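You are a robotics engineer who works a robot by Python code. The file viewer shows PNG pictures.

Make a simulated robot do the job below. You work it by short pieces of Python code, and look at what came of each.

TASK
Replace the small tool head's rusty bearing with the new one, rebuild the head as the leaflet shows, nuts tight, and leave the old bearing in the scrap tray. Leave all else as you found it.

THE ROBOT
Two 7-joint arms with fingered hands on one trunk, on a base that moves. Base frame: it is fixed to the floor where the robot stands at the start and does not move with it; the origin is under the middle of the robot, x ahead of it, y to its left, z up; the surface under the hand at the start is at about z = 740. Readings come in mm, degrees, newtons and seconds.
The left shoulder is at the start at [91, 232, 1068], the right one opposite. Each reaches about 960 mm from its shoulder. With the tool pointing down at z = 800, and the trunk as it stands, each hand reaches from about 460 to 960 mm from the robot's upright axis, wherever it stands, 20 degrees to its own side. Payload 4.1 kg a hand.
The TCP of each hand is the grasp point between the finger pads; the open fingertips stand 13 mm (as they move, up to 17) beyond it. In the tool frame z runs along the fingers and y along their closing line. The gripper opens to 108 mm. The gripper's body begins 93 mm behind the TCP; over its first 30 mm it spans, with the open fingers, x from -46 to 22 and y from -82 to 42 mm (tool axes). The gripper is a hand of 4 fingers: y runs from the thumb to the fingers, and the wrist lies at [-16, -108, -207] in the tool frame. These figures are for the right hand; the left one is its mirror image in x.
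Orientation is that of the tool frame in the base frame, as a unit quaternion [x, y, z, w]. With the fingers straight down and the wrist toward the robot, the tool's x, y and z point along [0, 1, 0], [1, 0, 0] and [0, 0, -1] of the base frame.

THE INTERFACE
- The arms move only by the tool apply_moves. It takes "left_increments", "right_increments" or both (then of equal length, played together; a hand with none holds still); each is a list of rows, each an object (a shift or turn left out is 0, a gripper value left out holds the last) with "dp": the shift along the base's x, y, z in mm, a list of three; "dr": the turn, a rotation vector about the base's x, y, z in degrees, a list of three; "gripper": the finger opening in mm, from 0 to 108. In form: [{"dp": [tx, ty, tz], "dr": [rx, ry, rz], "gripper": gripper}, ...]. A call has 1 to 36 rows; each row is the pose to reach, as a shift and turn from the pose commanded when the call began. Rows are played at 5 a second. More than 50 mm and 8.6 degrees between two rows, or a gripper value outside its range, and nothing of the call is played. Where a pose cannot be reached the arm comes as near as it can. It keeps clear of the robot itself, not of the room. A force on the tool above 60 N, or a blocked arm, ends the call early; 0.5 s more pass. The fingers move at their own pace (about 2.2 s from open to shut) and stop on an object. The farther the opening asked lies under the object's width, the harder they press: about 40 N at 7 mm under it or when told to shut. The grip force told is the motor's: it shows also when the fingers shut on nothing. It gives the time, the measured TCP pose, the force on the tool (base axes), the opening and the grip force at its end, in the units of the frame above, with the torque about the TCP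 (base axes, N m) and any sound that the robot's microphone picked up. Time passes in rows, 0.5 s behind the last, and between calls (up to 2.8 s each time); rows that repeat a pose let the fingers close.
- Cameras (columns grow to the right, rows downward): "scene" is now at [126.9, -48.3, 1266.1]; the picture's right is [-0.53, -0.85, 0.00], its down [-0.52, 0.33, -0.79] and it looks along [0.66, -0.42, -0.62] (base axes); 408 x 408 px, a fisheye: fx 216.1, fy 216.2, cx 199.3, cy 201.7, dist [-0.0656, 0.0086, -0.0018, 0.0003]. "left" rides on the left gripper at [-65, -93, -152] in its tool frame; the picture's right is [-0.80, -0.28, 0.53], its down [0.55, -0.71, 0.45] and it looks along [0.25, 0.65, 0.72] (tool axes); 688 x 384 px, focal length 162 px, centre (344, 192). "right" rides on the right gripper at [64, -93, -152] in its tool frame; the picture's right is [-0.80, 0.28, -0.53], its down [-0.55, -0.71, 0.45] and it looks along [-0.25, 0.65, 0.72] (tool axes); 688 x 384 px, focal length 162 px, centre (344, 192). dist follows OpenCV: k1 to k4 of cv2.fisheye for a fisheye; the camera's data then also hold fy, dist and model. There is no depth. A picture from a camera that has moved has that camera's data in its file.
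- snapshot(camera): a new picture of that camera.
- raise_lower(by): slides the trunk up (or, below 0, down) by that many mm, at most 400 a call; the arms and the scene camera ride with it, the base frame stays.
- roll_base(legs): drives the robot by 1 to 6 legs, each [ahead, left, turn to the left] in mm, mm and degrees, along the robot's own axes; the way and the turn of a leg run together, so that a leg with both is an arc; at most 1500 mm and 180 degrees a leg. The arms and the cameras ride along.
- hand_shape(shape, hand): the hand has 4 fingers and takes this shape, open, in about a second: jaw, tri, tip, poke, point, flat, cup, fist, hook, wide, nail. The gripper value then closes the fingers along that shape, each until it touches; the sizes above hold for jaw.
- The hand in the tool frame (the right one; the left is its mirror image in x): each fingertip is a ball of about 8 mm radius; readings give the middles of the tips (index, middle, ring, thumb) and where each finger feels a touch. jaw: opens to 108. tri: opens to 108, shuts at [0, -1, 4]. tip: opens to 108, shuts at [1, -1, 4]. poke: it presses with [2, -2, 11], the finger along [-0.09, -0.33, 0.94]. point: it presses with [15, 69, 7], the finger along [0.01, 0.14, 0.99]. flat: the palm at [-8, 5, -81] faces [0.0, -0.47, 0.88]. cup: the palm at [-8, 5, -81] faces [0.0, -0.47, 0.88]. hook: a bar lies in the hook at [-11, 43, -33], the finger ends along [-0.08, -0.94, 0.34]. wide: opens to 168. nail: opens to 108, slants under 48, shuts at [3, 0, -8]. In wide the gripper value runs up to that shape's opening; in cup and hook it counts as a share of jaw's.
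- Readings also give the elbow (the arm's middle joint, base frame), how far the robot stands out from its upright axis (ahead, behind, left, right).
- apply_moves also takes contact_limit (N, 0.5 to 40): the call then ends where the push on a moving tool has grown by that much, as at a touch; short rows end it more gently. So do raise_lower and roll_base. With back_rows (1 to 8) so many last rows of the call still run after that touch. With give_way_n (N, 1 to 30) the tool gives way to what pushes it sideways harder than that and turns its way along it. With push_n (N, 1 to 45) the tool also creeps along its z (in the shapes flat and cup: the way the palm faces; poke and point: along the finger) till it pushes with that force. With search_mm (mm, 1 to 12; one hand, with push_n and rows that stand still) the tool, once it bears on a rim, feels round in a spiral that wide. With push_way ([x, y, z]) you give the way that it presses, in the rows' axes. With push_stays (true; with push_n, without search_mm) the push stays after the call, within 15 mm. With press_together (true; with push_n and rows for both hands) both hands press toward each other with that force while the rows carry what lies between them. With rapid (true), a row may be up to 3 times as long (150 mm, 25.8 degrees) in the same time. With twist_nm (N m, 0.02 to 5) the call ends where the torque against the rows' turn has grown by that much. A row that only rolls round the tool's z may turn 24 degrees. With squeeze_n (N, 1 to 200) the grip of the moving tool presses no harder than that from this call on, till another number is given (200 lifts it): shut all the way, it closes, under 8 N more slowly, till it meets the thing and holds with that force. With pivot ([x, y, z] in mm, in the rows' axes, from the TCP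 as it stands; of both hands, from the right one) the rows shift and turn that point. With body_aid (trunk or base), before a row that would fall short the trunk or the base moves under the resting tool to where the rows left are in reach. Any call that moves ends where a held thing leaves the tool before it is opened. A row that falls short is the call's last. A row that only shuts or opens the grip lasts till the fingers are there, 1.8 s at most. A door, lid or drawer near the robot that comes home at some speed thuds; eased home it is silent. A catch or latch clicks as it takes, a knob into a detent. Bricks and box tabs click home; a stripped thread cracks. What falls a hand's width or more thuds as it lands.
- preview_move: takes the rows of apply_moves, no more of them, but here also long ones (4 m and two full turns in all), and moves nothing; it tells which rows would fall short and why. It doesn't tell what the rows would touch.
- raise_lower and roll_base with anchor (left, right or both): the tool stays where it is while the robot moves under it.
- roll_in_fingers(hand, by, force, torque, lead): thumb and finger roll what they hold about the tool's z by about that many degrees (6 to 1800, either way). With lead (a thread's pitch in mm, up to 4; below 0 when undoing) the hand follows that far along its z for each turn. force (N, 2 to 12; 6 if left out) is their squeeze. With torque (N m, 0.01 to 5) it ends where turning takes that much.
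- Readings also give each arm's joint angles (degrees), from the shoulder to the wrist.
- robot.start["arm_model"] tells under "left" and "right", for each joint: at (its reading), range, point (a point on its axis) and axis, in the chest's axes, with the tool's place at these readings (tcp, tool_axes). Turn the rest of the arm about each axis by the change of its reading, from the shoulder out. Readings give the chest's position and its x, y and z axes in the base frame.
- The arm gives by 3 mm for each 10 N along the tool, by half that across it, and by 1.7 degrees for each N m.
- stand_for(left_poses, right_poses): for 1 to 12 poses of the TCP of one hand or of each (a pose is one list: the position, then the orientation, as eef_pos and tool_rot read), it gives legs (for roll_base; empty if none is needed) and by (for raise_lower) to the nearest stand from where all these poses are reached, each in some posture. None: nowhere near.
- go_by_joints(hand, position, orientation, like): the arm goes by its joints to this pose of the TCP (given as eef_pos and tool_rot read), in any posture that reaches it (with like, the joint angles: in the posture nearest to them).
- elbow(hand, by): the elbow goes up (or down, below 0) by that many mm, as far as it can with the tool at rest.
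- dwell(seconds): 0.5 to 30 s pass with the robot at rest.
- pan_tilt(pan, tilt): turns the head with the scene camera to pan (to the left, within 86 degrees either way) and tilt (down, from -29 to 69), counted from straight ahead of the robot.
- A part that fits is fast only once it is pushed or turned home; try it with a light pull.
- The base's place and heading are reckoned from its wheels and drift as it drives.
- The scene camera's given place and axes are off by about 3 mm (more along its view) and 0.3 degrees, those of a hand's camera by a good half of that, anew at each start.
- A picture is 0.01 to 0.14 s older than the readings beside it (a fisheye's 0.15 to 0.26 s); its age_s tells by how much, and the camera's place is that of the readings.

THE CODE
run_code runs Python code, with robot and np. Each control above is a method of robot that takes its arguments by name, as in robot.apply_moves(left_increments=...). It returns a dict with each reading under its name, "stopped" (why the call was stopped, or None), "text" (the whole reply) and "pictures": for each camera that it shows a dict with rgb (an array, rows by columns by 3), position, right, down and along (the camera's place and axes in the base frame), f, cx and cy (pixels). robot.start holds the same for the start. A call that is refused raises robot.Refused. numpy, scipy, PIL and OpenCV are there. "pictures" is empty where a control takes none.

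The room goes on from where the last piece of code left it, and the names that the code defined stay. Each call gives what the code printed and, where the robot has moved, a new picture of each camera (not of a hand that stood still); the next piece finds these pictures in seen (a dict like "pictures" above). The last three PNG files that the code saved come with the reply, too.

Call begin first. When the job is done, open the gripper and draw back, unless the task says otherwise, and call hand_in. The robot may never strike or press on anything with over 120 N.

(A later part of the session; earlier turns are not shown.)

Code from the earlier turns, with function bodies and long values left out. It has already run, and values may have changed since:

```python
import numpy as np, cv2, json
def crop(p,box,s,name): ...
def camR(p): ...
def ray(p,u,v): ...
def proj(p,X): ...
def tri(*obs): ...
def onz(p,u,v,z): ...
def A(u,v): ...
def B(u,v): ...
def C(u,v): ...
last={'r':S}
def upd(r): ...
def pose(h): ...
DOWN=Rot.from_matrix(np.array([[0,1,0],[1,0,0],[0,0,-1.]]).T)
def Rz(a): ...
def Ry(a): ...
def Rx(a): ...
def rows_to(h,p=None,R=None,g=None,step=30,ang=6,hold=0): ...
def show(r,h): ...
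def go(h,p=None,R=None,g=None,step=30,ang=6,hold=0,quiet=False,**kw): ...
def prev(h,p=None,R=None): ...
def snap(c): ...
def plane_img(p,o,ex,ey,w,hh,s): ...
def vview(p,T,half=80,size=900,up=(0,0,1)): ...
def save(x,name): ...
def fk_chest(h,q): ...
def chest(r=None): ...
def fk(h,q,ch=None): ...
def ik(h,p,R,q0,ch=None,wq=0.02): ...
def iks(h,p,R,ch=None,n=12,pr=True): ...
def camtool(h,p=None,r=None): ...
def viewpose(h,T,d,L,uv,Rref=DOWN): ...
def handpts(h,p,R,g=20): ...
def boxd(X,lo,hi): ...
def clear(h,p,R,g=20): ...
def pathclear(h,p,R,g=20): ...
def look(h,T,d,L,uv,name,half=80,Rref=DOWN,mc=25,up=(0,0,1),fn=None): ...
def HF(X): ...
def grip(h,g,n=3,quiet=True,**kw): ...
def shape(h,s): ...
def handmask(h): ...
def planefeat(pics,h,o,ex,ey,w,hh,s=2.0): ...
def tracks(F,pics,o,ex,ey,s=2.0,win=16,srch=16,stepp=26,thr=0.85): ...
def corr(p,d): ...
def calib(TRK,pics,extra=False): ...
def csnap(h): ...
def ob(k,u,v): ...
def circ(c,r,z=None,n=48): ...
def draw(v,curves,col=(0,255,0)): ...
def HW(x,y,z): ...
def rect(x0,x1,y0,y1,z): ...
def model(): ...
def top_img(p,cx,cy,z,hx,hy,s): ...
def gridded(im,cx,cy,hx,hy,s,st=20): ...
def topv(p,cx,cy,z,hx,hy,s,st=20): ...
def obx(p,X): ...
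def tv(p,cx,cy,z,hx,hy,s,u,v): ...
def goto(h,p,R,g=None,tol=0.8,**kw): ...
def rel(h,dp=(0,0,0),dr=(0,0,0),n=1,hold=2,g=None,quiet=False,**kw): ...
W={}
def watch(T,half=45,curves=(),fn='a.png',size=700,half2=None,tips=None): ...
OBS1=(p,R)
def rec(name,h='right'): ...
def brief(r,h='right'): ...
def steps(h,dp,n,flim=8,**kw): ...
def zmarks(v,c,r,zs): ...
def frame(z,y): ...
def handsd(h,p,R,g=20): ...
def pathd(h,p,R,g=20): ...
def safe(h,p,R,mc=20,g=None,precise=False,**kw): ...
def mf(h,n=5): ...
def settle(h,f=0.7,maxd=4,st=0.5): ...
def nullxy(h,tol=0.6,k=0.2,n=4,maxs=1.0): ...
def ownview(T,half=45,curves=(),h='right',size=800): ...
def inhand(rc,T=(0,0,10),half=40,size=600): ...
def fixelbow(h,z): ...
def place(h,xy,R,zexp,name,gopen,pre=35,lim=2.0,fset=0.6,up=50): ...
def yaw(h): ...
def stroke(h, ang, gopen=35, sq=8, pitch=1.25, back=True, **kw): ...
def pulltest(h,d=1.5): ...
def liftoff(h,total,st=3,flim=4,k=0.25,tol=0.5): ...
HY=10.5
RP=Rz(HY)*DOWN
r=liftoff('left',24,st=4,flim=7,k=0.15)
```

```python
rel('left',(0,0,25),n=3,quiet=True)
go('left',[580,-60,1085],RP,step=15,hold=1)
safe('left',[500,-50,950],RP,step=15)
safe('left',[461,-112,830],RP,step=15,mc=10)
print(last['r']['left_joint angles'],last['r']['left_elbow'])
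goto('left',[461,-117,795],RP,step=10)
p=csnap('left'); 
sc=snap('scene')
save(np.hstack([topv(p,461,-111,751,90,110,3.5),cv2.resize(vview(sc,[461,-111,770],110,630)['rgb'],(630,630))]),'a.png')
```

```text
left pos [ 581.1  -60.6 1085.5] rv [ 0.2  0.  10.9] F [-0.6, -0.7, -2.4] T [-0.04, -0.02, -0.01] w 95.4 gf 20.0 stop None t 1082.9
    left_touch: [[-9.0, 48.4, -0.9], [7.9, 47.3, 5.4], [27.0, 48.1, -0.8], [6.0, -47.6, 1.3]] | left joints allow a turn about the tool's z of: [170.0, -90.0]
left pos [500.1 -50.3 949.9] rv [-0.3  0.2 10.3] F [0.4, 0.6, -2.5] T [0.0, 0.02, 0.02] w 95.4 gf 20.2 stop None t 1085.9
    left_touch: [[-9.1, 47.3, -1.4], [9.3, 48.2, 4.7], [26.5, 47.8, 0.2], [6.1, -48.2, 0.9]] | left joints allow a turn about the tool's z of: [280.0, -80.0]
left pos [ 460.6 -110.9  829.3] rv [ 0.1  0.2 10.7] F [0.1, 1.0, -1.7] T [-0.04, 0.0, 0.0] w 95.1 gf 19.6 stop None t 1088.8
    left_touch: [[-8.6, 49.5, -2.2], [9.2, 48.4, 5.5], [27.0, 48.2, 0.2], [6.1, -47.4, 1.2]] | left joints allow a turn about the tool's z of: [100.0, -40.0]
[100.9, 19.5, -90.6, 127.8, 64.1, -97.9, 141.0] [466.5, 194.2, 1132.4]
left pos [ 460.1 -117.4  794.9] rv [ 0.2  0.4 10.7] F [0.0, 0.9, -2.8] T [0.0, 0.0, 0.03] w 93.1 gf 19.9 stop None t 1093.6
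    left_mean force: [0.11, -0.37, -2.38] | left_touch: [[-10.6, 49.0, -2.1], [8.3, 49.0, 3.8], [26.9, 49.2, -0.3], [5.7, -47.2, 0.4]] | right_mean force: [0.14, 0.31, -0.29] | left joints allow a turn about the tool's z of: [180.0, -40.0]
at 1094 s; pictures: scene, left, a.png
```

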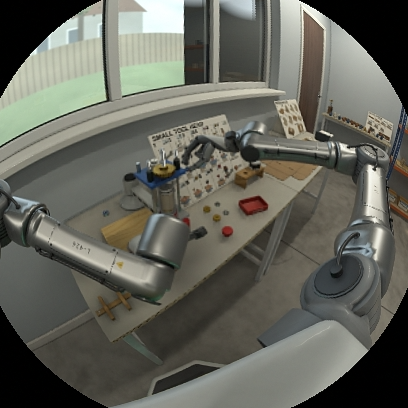

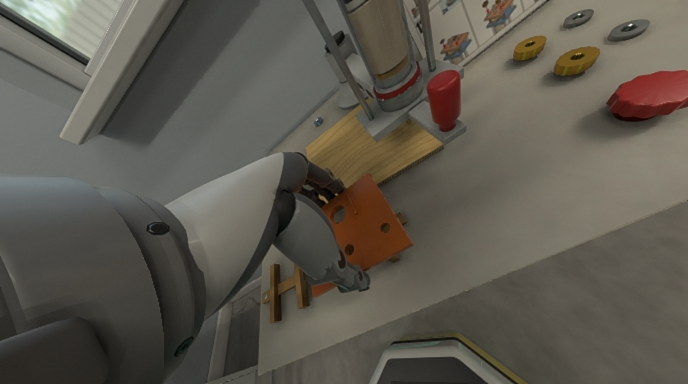

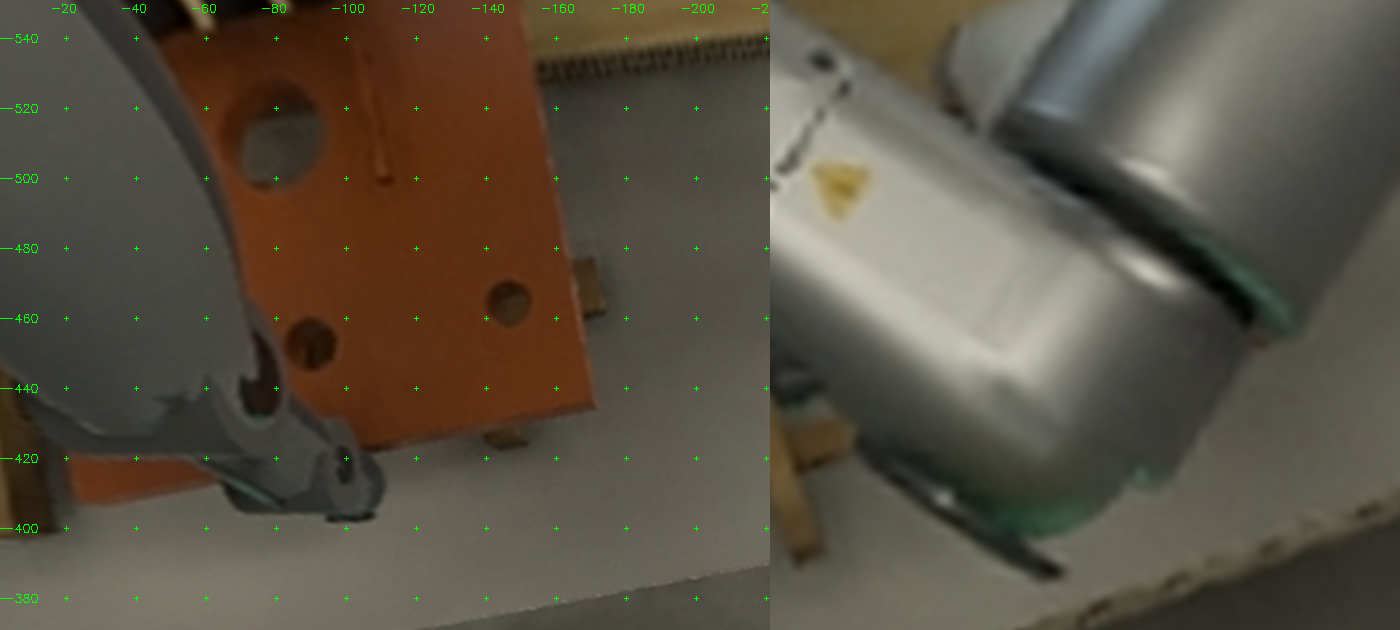

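```python
r=rel('left',(-4,0,-25),n=5,contact_limit=3)
if not r['stopped']: r=rel('left',(0,0,-18),n=18,contact_limit=2.5)
ok=settle('left',f=0.2,maxd=3)
show(last['r'],'left')
```

```text
left pos [ 455.6 -117.8  769.3] rv [ 0.2  0.4 10.7] F [0.3, -0.6, -2.6] T [-0.02, -0.01, 0.02] w 93.3 gf 19.9 stop None t 1095.5
    left_mean force: [0.08, -0.13, -2.09] | left_touch: [[-9.3, 49.4, -1.3], [8.7, 48.2, 4.1], [27.0, 49.4, 0.3], [5.7, -47.1, 0.7]] | right_mean force: [0.02, -0.06, 0.12] | left joints allow a turn about the tool's z of: [200.0, -40.0]
left pos [ 454.8 -115.7  759.7] rv [ 0.4  0.2 10.6] F [0.5, -0.3, 0.1] T [0.01, 0.03, -0.01] w 94.5 gf 20.5 stop stopped in row 13 (left hand): the force on the tool changed by as much as was asked; the commanded pose now lies on the row's line, as far along as the tool got t 1098.5
    left_touch: [[-10.5, 48.8, -2.5], [8.6, 49.6, 4.3], [26.9, 49.5, -0.4], [5.8, -46.3, 0.7]] | left joints allow a turn about the tool's z of: [210.0, -40.0] | stopped in row 13 (left hand): the force on the tool changed by as much as was asked; the commanded pose now lies on the row's line, as far along as the tool got
  settle [ 454.8 -115.8  759.7] [ 0.   0.3 -0.4]
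  settle [ 454.8 -115.8  759.8] [ 0.3 -0.  -0.5]
  settle [ 455.4 -116.6  759.8] [0.  0.6 0. ]
  settle [ 455.4 -116.7  759.5] [0.2 1.1 2.1]
left pos [ 455.4 -116.7  759.5] rv [ 0.5  0.3 10.6] F [0.3, 0.6, 2.0] T [0.02, 0.05, -0.02] w 95.2 gf 20.1 stop None t 1106.6
    left_mean force: [0.19, 1.12, 2.15] | left_touch: [[-10.3, 49.1, -1.2], [9.2, 48.8, 4.8], [26.6, 48.5, 0.5], [5.4, -46.2, 0.1]] | right_mean force: [-0.14, -0.25, -0.06] | left joints allow a turn about the tool's z of: [210.0, -40.0]
at 1107 s; pictures: scene, left
```

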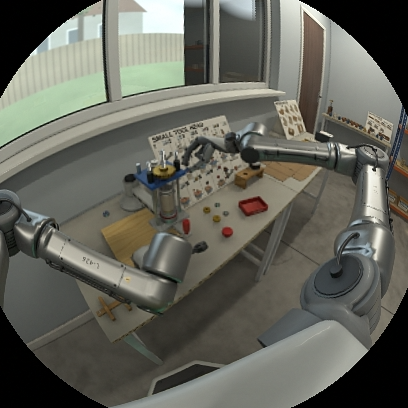

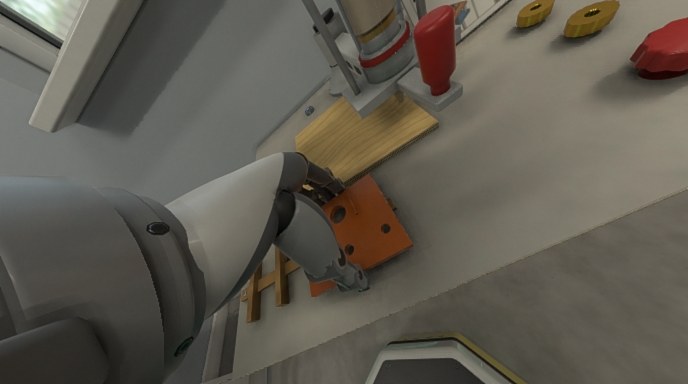

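```python
rec('plate_rack','left')
r=grip('left',108,n=6,quiet=False)
r=rel('left',(0,0,40),n=8,contact_limit=3)
PLR=csnap('left')
r=rel('left',(0,20,50),n=3,quiet=True)
safe('left',[560,-20,980],RP,g=20)
safe('left',[630,-50,980],OBS1[1])
p,R=viewpose('left',[600,-230,1005],(0.45,-1,-0.4),165,(530,160)); OBS3=(p,R); print(p,(R*DOWN.inv()).as_rotvec(degrees=True))
safe('left',p,R,mc=15)
rel('left',hold=3,quiet=True)
save(topv(PLR,456,-111,760,70,80,6),'b.png')
watch(HW(15,0,995),62,size=800)
```

```text
left pos [ 455.5 -117.8  758.8] rv [ 0.2  0.2 10.7] F [-0.2, -0.8, 0.0] T [0.0, -0.01, -0.01] w 106.0 gf 0.1 stop None t 1109.4
    left_mean force: [0.12, 0.2, 0.07] | right_mean force: [-0.15, -0.2, 0.02] | left joints allow a turn about the tool's z of: [210.0, -40.0]
left pos [ 456.  -117.5  799.6] rv [ 0.2  0.2 10.7] F [0.0, -0.3, -0.5] T [-0.02, -0.03, 0.05] w 106.0 gf 0.0 stop None t 1111.6
    left_mean force: [-0.11, -0.34, 0.05] | right_mean force: [0.13, 0.21, -0.24] | left joints allow a turn about the tool's z of: [170.0, -40.0]
left pos [560.9 -19.7 980.1] rv [ 0.1  0.1 10.2] F [0.7, -0.3, 0.4] T [0.02, -0.02, -0.03] w 21.9 gf 11.4 stop None t 1114.8
    left joints allow a turn about the tool's z of: [260.0, -100.0]
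left pos [628.2 -48.8 979.5] rv [-40.2 -17.3  -4.3] F [0.4, -0.1, -0.9] T [0.0, -0.01, 0.01] w 19.5 gf 0.1 stop None t 1117.1
    left joints allow a turn about the tool's z of: [360.0, -80.0]
[ 663.1 -113.4  921. ] [-31.6 -12.6  -4. ]
left pos [ 663.1 -113.5  920.7] rv [-31.5 -12.6  -3.9] F [0.2, 0.9, -0.6] T [0.02, 0.01, 0.0] w 19.5 gf 0.1 stop None t 1118.5
    left joints allow a turn about the tool's z of: [360.0, -90.0]
at 1119 s; pictures: scene, left, b.png, a.png
```

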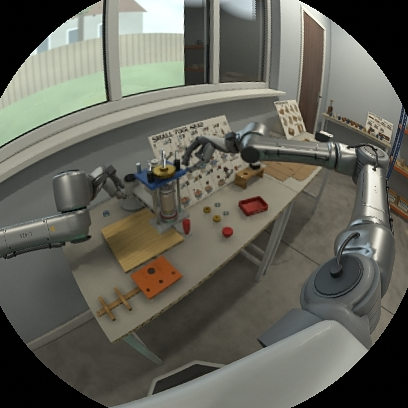

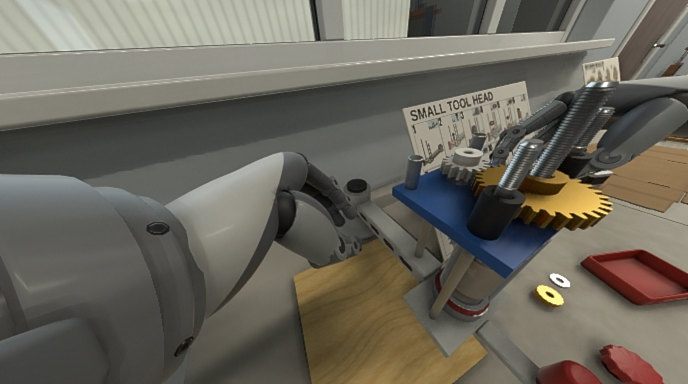

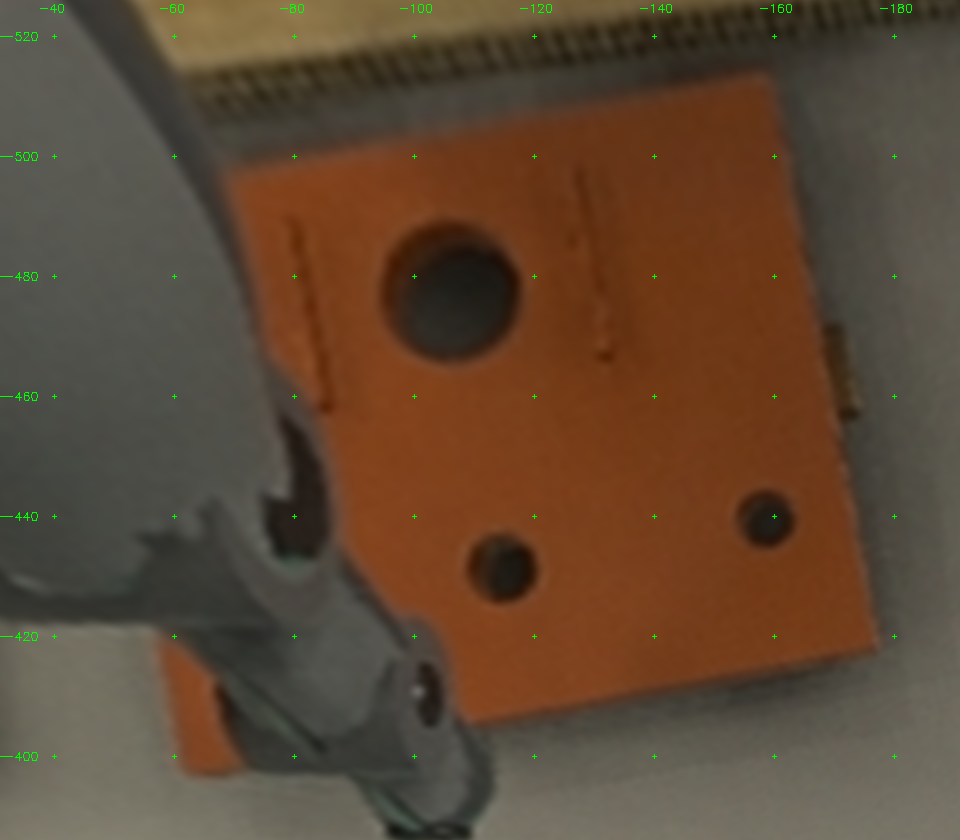

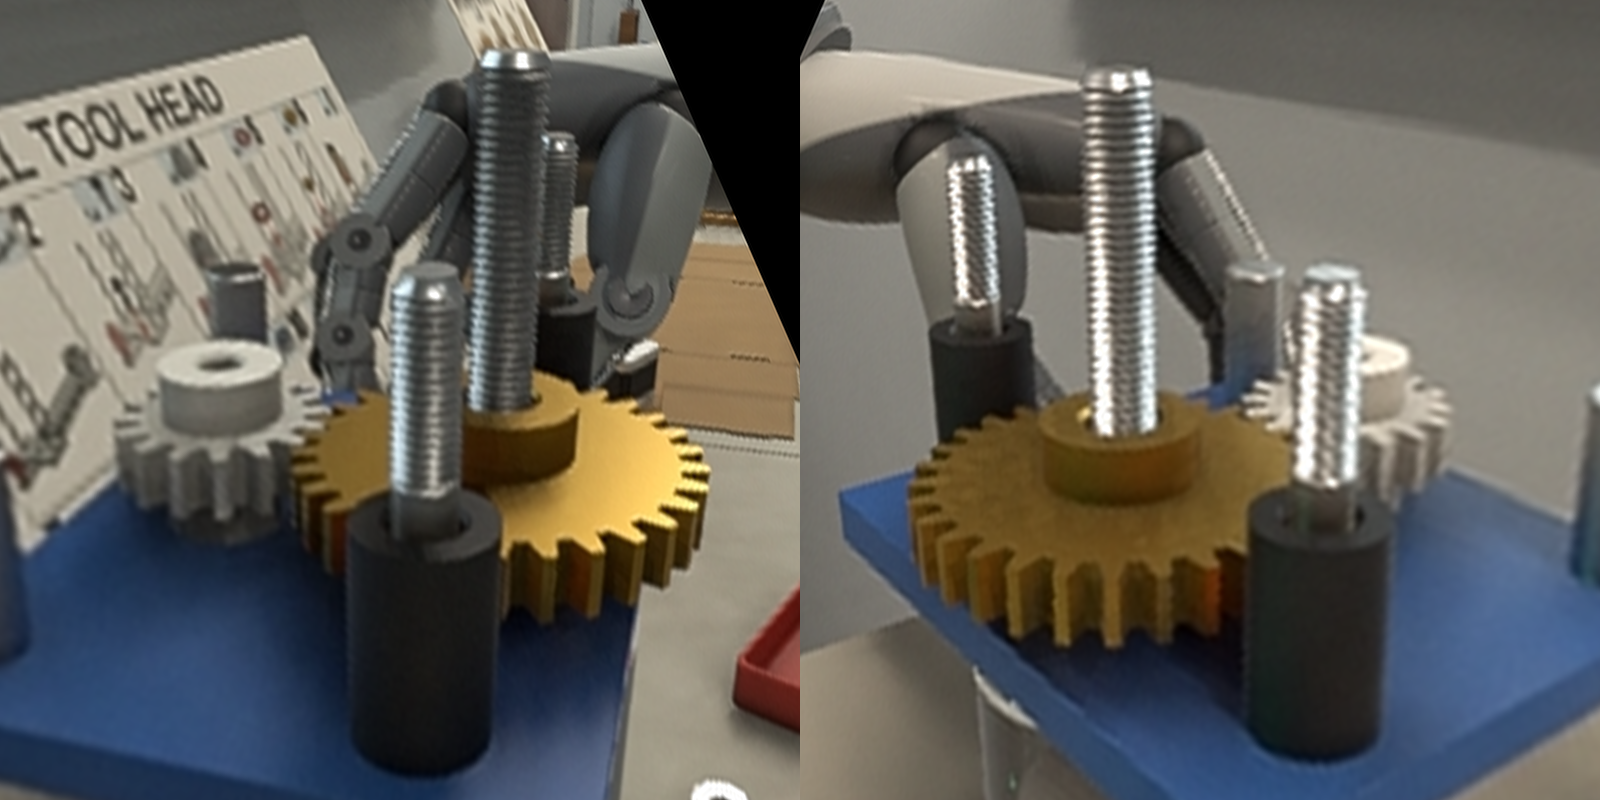

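```python
safe('right',[640,-400,1000],Rx(10)*DOWN,mc=15)
p,R=viewpose('right',HW(20,0,990),(0.02,0.05,-1),140,(170,170)); TOPV=(p,R)
safe('right',p+[0,-30,30],R); safe('right',p,R,mc=15); rel('right',hold=3,quiet=True)
GT0=csnap('right')
def headtop(p,z,x0=20,h=55,s=9):
    o=HW(x0+h,h,z); ex=Rz(HY).apply([0,-1,0]); ey=Rz(HY).apply([-1,0,0])
    im=plane_img(p,o,ex,ey,2*h,2*h,s).copy()
    for x in range(-40,80,10):
        for y in range(-60,70,10):
            cv2.drawMarker(im,(int(round((h-y)*s)),int(round((x0+h-x)*s))),(0,255,0) if (x,y)!=(0,0) else (255,0,0),cv2.MARKER_CROSS,5,1)
    return im
save(headtop(GT0,988),'a.png')
v=vview(csnap('left'),HW(15,0,985),50,1000)
save(draw(v,[circ(HW(0,0,z),32) for z in (978,988)]+[circ(HW(0,0,996),12),circ(HW(0,0,1047),4),rect(-24,72,-58,58,968),circ(HW(45,0,996),10)]),'b.png')
```

```text
right pos [ 640.9 -400.   999.9] rv [9.6 0.1 0.2] F [0.1, 0.0, 0.3] T [0.01, -0.01, 0.0] w 19.7 gf 0.0 stop None t 1121.0
    right joints allow a turn about the tool's z of: [170.0, -120.0]
right pos [ 663.6 -395.2 1030.4] rv [-25.   16.6   0.3] F [-0.5, -0.5, 0.0] T [0.0, 0.01, -0.02] w 19.7 gf 0.1 stop None t 1123.1
    right joints allow a turn about the tool's z of: [120.0, -90.0]
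right pos [ 660.5 -363.1  998.3] rv [-25.6  16.9   0.3] F [0.1, 0.2, -0.9] T [-0.02, -0.01, 0.0] w 19.7 gf 0.1 stop None t 1124.0
    right joints allow a turn about the tool's z of: [120.0, -100.0]
at 1125 s; pictures: scene, right, a.png, b.png
```

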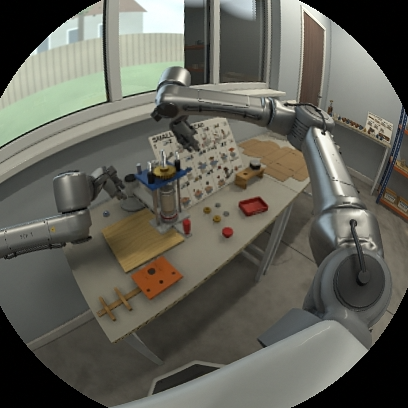

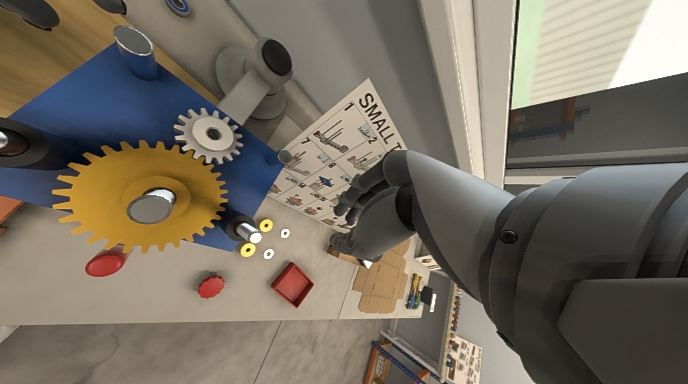

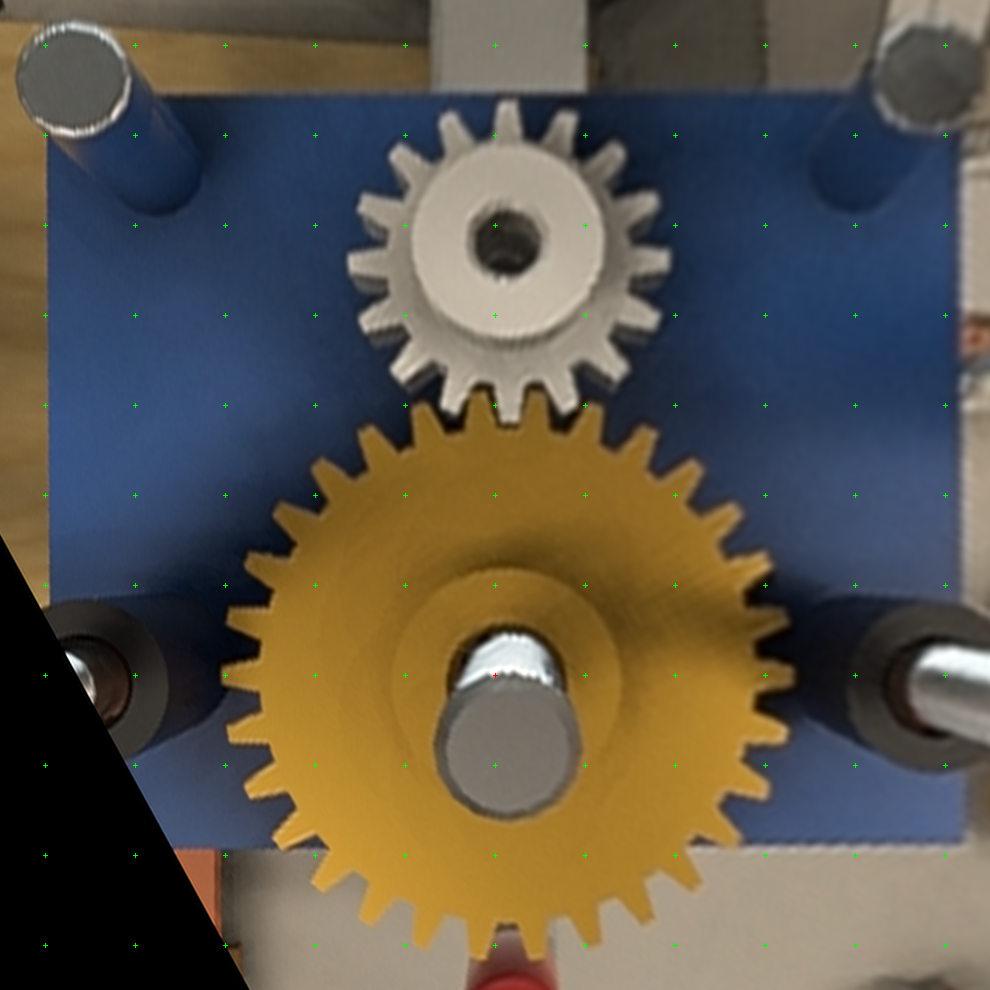

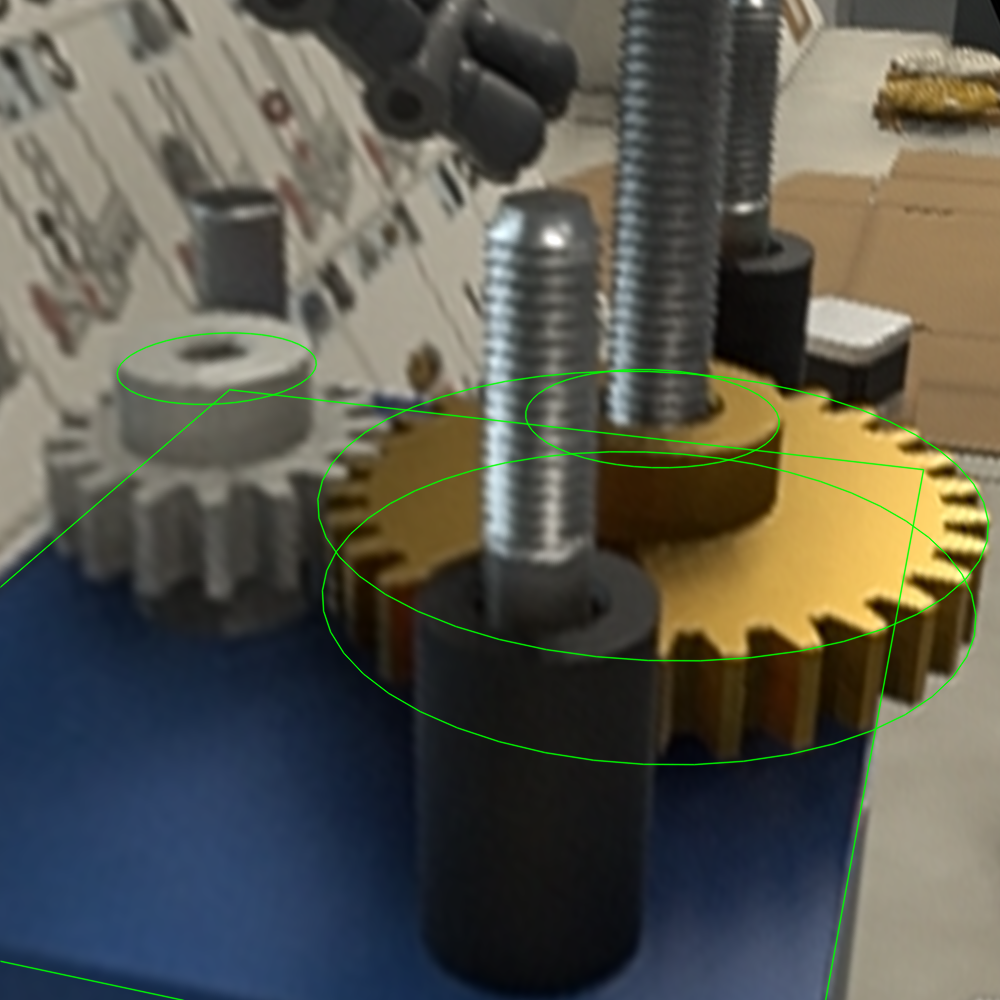

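```python
HC=np.array([595.9,-232.6,0])
safe('right',[640,-390,1090],DOWN)
r=grip('right',78,n=5); print(r['right_gripper_width'],r['right_fingertips'])
RG=Rz(HY+135)*DOWN
safe('right',[600,-300,1110],Rz(75)*DOWN)
GP=HW(0,0,987.5)-RG.apply([-1.5,0.5,0])
safe('right',GP+[0,0,100],RG,mc=5,precise=True)
print(last['r']['right_joint angles'],last['r']['right_elbow'],handsd('right',GP,RG,78))
goto('right',GP+[0,0,25],RG,step=10,contact_limit=3)
watch(HW(10,0,1000),62,curves=[circ(HW(0,0,988.5),32)],tips='right')
```

```text
right pos [ 640.9 -388.8 1089.9] rv [ 0.   0.5 -0.1] F [0.4, 0.3, -0.2] T [0.03, 0.03, -0.01] w 19.7 gf 0.1 stop None t 1126.8
    right joints allow a turn about the tool's z of: [150.0, -110.0]
81.0 [[8.6, 46.0, 3.1], [-9.0, 47.2, 5.3], [-27.1, -8.4, -59.0], [-4.5, -47.2, 2.9]]
right pos [ 600.5 -302.1 1111.2] rv [ 0.  -0.3 74.8] F [-0.1, 0.9, -0.1] T [0.01, -0.01, -0.03] w 81.4 gf 0.1 stop None t 1132.0
    right joints allow a turn about the tool's z of: [230.0, -50.0]
right pos [ 594.1 -233.  1087.1] rv [  0.1   0.1 145.2] F [0.6, 0.0, -0.2] T [0.0, 0.04, 0.0] w 81.4 gf 0.0 stop None t 1136.6
    left_mean force: [-0.2, -0.06, 0.22] | right_mean force: [0.08, 0.33, -0.74] | right joints allow a turn about the tool's z of: [290.0, -60.0]
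[103.7, 58.3, -71.2, 72.6, 146.7, -114.2, -90.1] [389.8, -423.3, 1218.9] 63.59777207693439
right pos [ 596.9 -234.4 1012.9] rv [  0.2  -0.4 145.5] F [0.2, -0.2, -0.7] T [0.0, -0.01, 0.0] w 81.4 gf 0.1 stop None t 1141.7
    left_mean force: [-0.08, 0.1, -0.29] | right_mean force: [0.16, -0.01, 0.01] | right joints allow a turn about the tool's z of: [290.0, -80.0]
at 1142 s; pictures: scene, right, a.png
```

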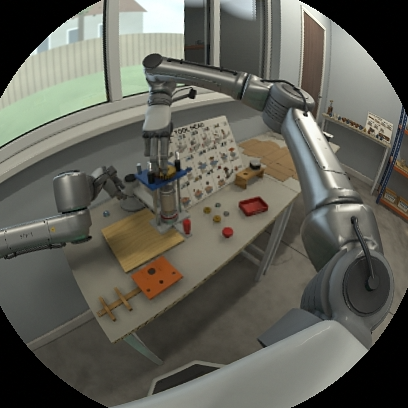

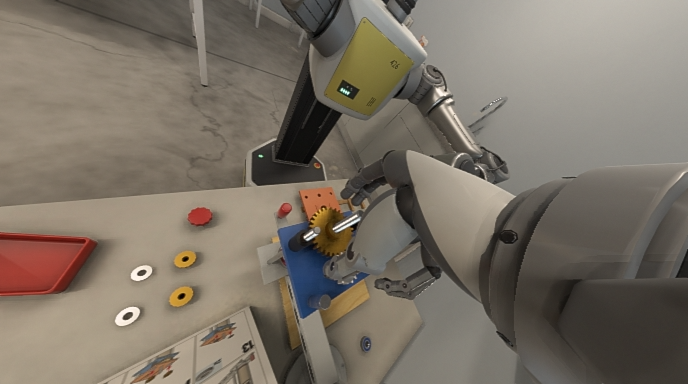

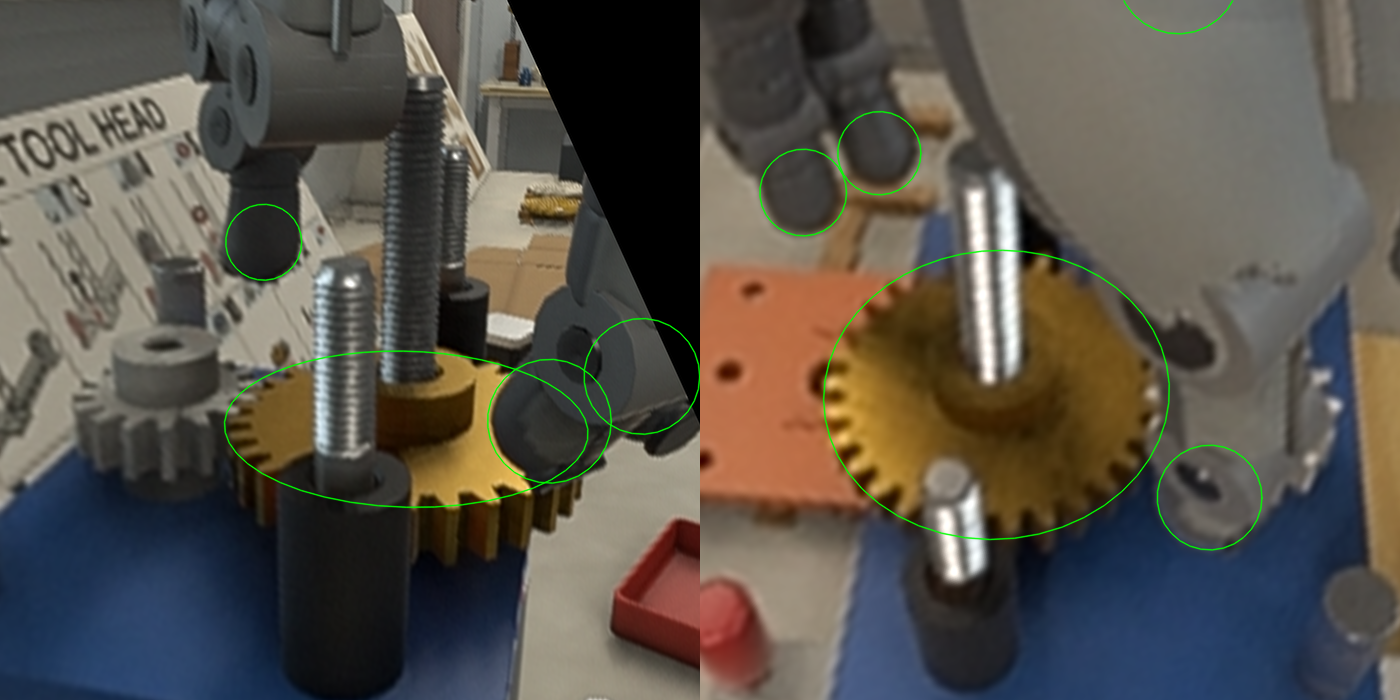

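```python
p,R=pose('right')
def ontoolx(v,u,w,x):
    o,d=ray(v,u,w); o=R.inv().apply(o-p); d=R.inv().apply(d); return o+d*(x-o[0])/d[0]
for uv,x in (((250,88),-37),((220,130),-35),((192,35),-37),((330,148),-27),((400,100),-18)):
    t=ontoolx(W['leftv'],*uv,x); print(t,HF(p+R.apply(t)))
print(R.inv().apply(HW(0,44,1028)-GP))
save(vview(W['left'],HW(10,10,1040),60,900),'a.png')
sc=snap('scene'); save(vview(sc,HW(10,10,1040),90,900),'b.png')
```

```text
[-37.   19.6 -35.4] [  12.9   37.9 1048.5]
[-35.    4.8 -28.4] [  22.    26.  1041.5]
[-37.    1.3 -40.9] [  25.9   24.9 1054. ]
[-27.   21.9 -27.6] [   4.2   32.4 1040.7]
[-18.   24.5 -33.4] [  -3.9   27.9 1046.5]
[-32.8  31.8 -40.2]
at 1142 s; pictures: a.png, b.png
```

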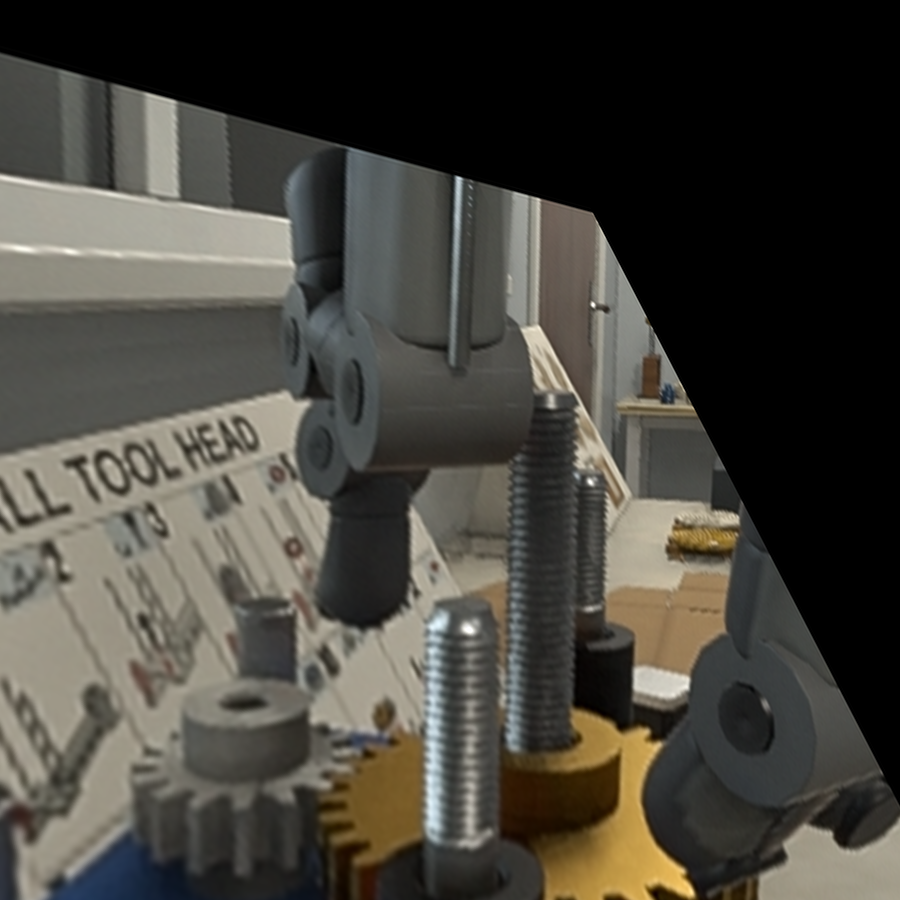

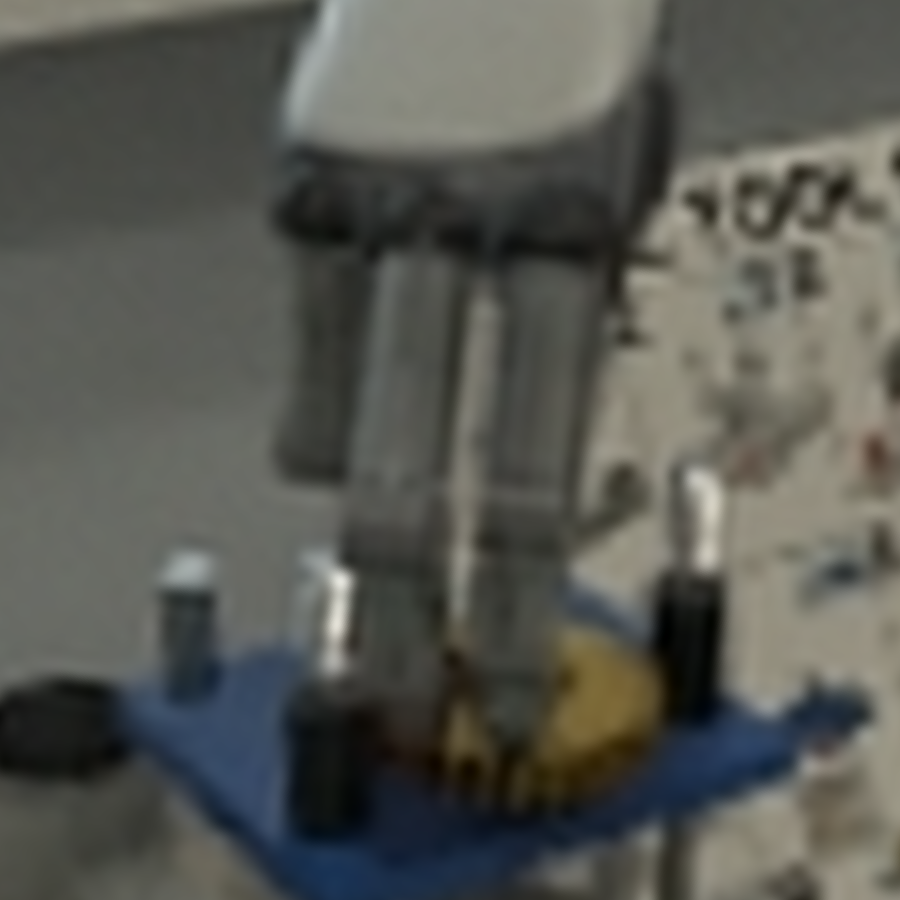

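```python
RG=Rz(HY+128)*DOWN
GP=HW(0,0,987.5)-RG.apply([-1.5,0.5,0])
goto('right',GP+[0,0,25],RG,ang=4)
r=rel('right',(0,0,-13),n=7,hold=3,contact_limit=2.5)
watch(HW(5,10,1005),50,curves=[circ(HW(0,0,988.5),32)])
print(GP)
```

```text
right pos [ 594.4 -234.4 1011.5] rv [  0.   -0.2 138.5] F [-0.1, 0.5, -0.2] T [0.0, -0.01, 0.0] w 81.4 gf 0.1 stop None t 1144.2
    left_mean force: [-0.09, 0.13, -0.58] | right_mean force: [0.43, 0.43, 0.14] | right joints allow a turn about the tool's z of: [280.0, -90.0]
right pos [ 595.1 -234.   999.6] rv [  0.   -0.2 138.5] F [0.3, 0.1, 1.8] T [0.02, 0.01, 0.01] w 81.4 gf 0.0 stop None t 1146.4
    left_mean force: [0.06, 0.44, 0.01] | right_mean force: [0.16, 0.14, -0.07] | right joints allow a turn about the tool's z of: [280.0, -90.0]
[ 595.3 -234.1  987.5]
at 1146 s; pictures: scene, right, a.png
```

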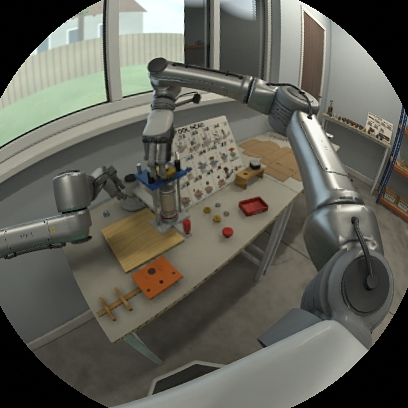

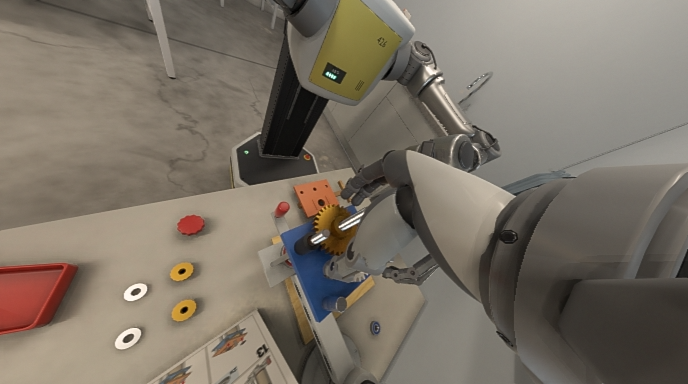

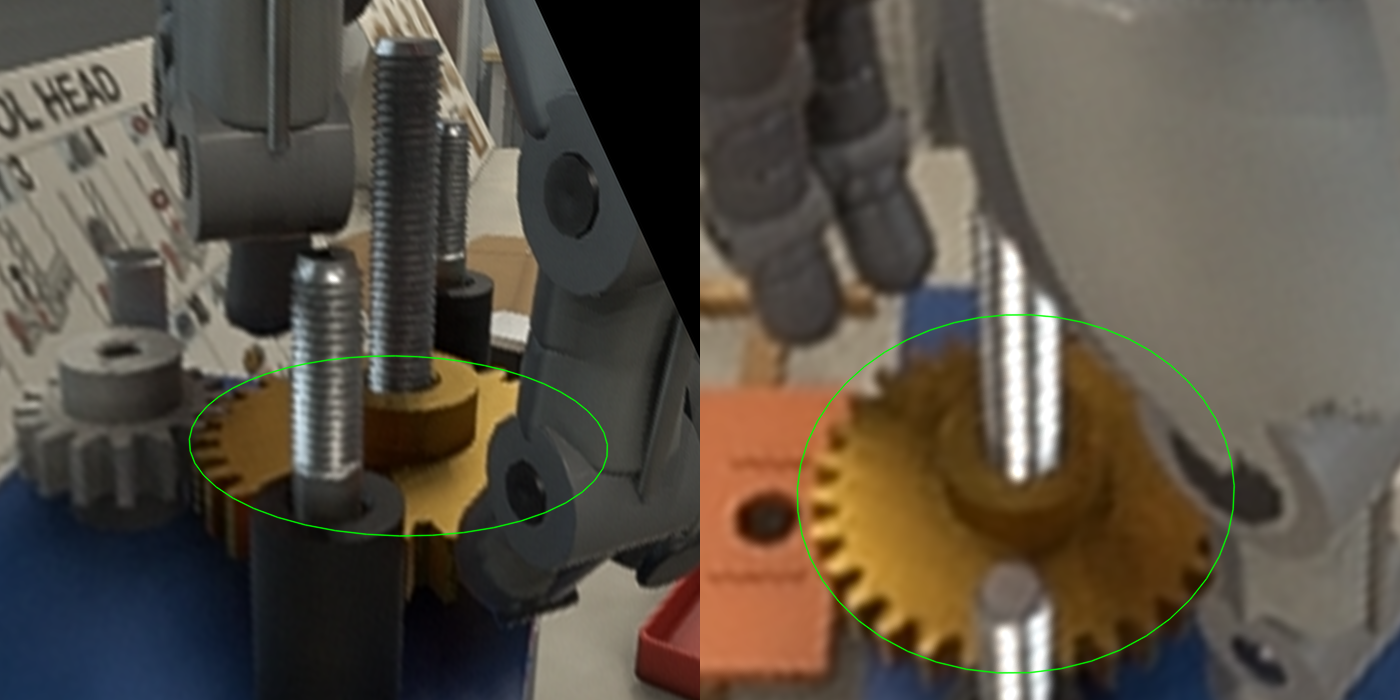

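```python
r=rel('right',(0.2,0,-11.8),n=8,hold=3,contact_limit=2.5)
if not r['stopped']:
    r=grip('right',0,n=6,quiet=False,squeeze_n=15)
    nullxy('right')
    show(last['r'],'right'); print(last['r']['right_fingertips'])
watch(HW(5,5,1000),55,curves=[circ(HW(0,0,988.5),32)])
```

```text
right pos [ 594.7 -233.8  997.5] rv [  0.1  -0.3 138.4] F [1.2, 0.2, 0.1] T [0.02, 0.05, -0.06] w 81.3 gf 0.0 stop stopped in row 4 (right hand): the force on the tool changed by as much as was asked; the commanded pose now lies on the row's line, as far along as the tool got t 1147.7
    right_touch: [-, -, [-29.9, 31.7, -30.6], -] | right joints allow a turn about the tool's z of: [280.0, -90.0] | stopped in row 4 (right hand): the force on the tool changed by as much as was asked; the commanded pose now lies on the row's line, as far along as the tool got
at 1148 s; pictures: scene, a.png
```

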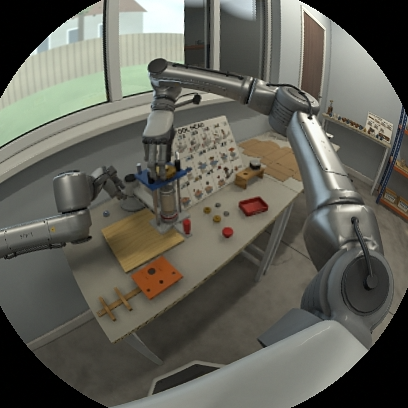

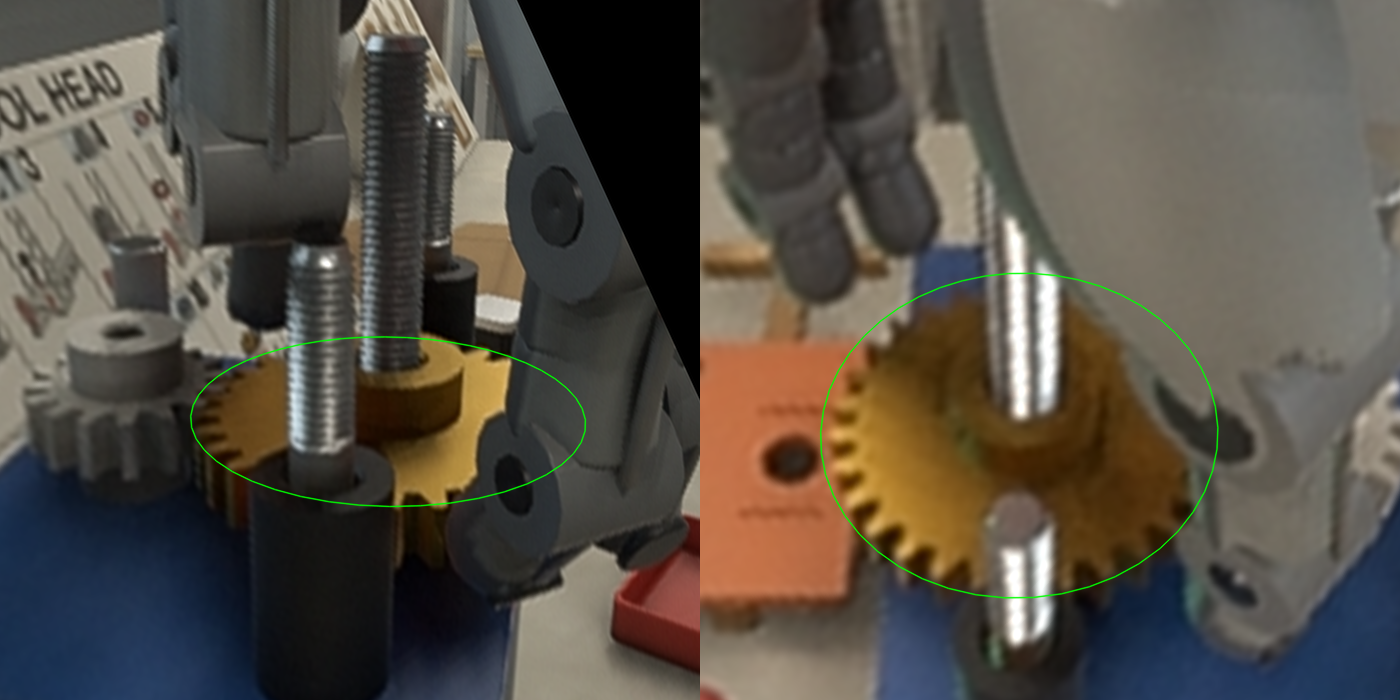

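```python
r=rel('right',(0,0,20),n=5,contact_limit=3,quiet=True)
r=rel('right',(0,0,70),n=4)
print('right -125');iks('right',HW(0,0,987.5),Rz(HY-135)*DOWN,n=16)
print('left 145');iks('left',HW(0,0,987.5),Rz(HY+135)*DOWN,n=16)
print('right 61');iks('right',HW(0,0,987.5),Rz(HY+51)*DOWN,n=8)
```

```text
right pos [ 594.5 -234.7 1085.5] rv [ -0.2   0.4 138.4] F [0.2, 0.1, -0.2] T [-0.01, -0.03, -0.01] w 81.4 gf 0.0 stop None t 1150.7
    left_mean force: [-0.17, 0.41, -0.19] | right_mean force: [0.65, 0.11, 0.17] | right joints allow a turn about the tool's z of: [280.0, -70.0]
right -125
[ 121.3   46.6 -123.5   74.4  -59.3  107.1  -23.7] margin 8 elbow [ 395.8 -336.7 1284.9]
[ 131.4   41.2 -128.8   93.5  134.3  -96.3  171.1] margin 1 elbow [ 371.7 -288.4 1333.5]
left 145
right 61
[ 98.2  80.5 -93.6  95.2 -49.4  53.1 141.8] margin 30 elbow [ 292.1 -535.8 1193.2]
[ 67.7  74.3 -41.2 115.  104.4 -70.7  -3.9] margin 29 elbow [ 309.7 -549.1 1090.8]
[ 130.1   -2.4  131.6   91.7  -85.1  -97.9 -114.5] margin 15 elbow [ 384.3  -60.7 1260.7]
[133.8  -1.2 137.  115.3  90.3  94.   43.3] margin 10 elbow [ 370.9  -60.3 1280.8]
at 1151 s; pictures: scene, right
```

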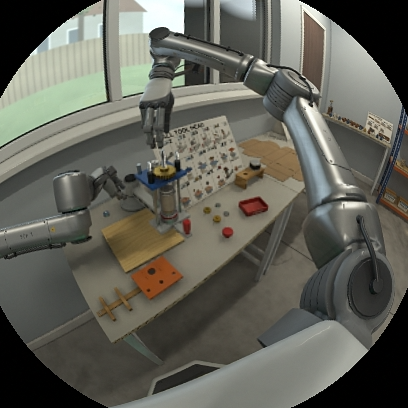

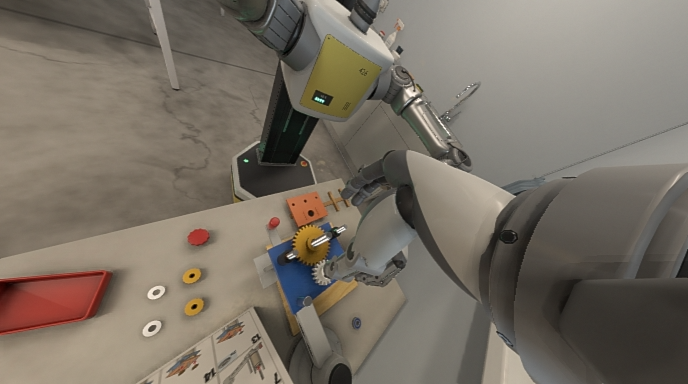

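```python
RG=Rz(HY+51.5)*DOWN
GP=HW(0,0,987.5)-RG.apply([-0.8,0.5,0])
go('right',GP+[0,0,100],RG,g=76)
fixelbow('right',1170)
goto('right',GP+[0,0,90],RG)
goto('right',GP+[0,0,14],RG,step=10,contact_limit=3)
print(last['r']['right_fingertips'])
watch(HW(10,10,995),50,curves=[circ(HW(0,0,988.5),32)],tips='right')
```

```text
right pos [ 595.9 -233.1 1089.4] rv [ 0.   0.2 62.2] F [0.3, -0.7, 0.1] T [-0.03, -0.01, -0.02] w 78.1 gf 0.0 stop None t 1153.8
    right joints allow a turn about the tool's z of: [210.0, -140.0]
elbow [303.8, -536.1, 1172.7] [87.9, 77.3, -51.8, 107.4, 116.4, -74.1, -5.7] [595.9, -233.0, 1089.1]
right pos [ 596.7 -233.4 1077.6] rv [-0.3 -0.3 61.9] F [0.4, 0.5, -1.2] T [0.01, 0.04, 0.01] w 78.1 gf 0.0 stop None t 1157.5
    left_mean force: [0.64, 0.32, -0.05] | right_mean force: [-0.08, 0.32, -0.22] | right joints allow a turn about the tool's z of: [210.0, -150.0]
right pos [ 594.5 -231.7 1002.5] rv [-0.2  0.3 61.9] F [-0.2, 0.1, -0.7] T [-0.01, -0.01, -0.01] w 78.1 gf 0.1 stop None t 1162.7
    left_mean force: [0.37, -0.38, -0.33] | right_mean force: [-0.18, 0.16, -0.23] | right joints allow a turn about the tool's z of: [170.0, -160.0]
[[8.0, 45.1, 4.1], [-8.9, 45.9, 4.0], [-27.1, -7.7, -59.0], [-5.4, -45.5, 3.0]]
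at 1163 s; pictures: scene, right, a.png
```

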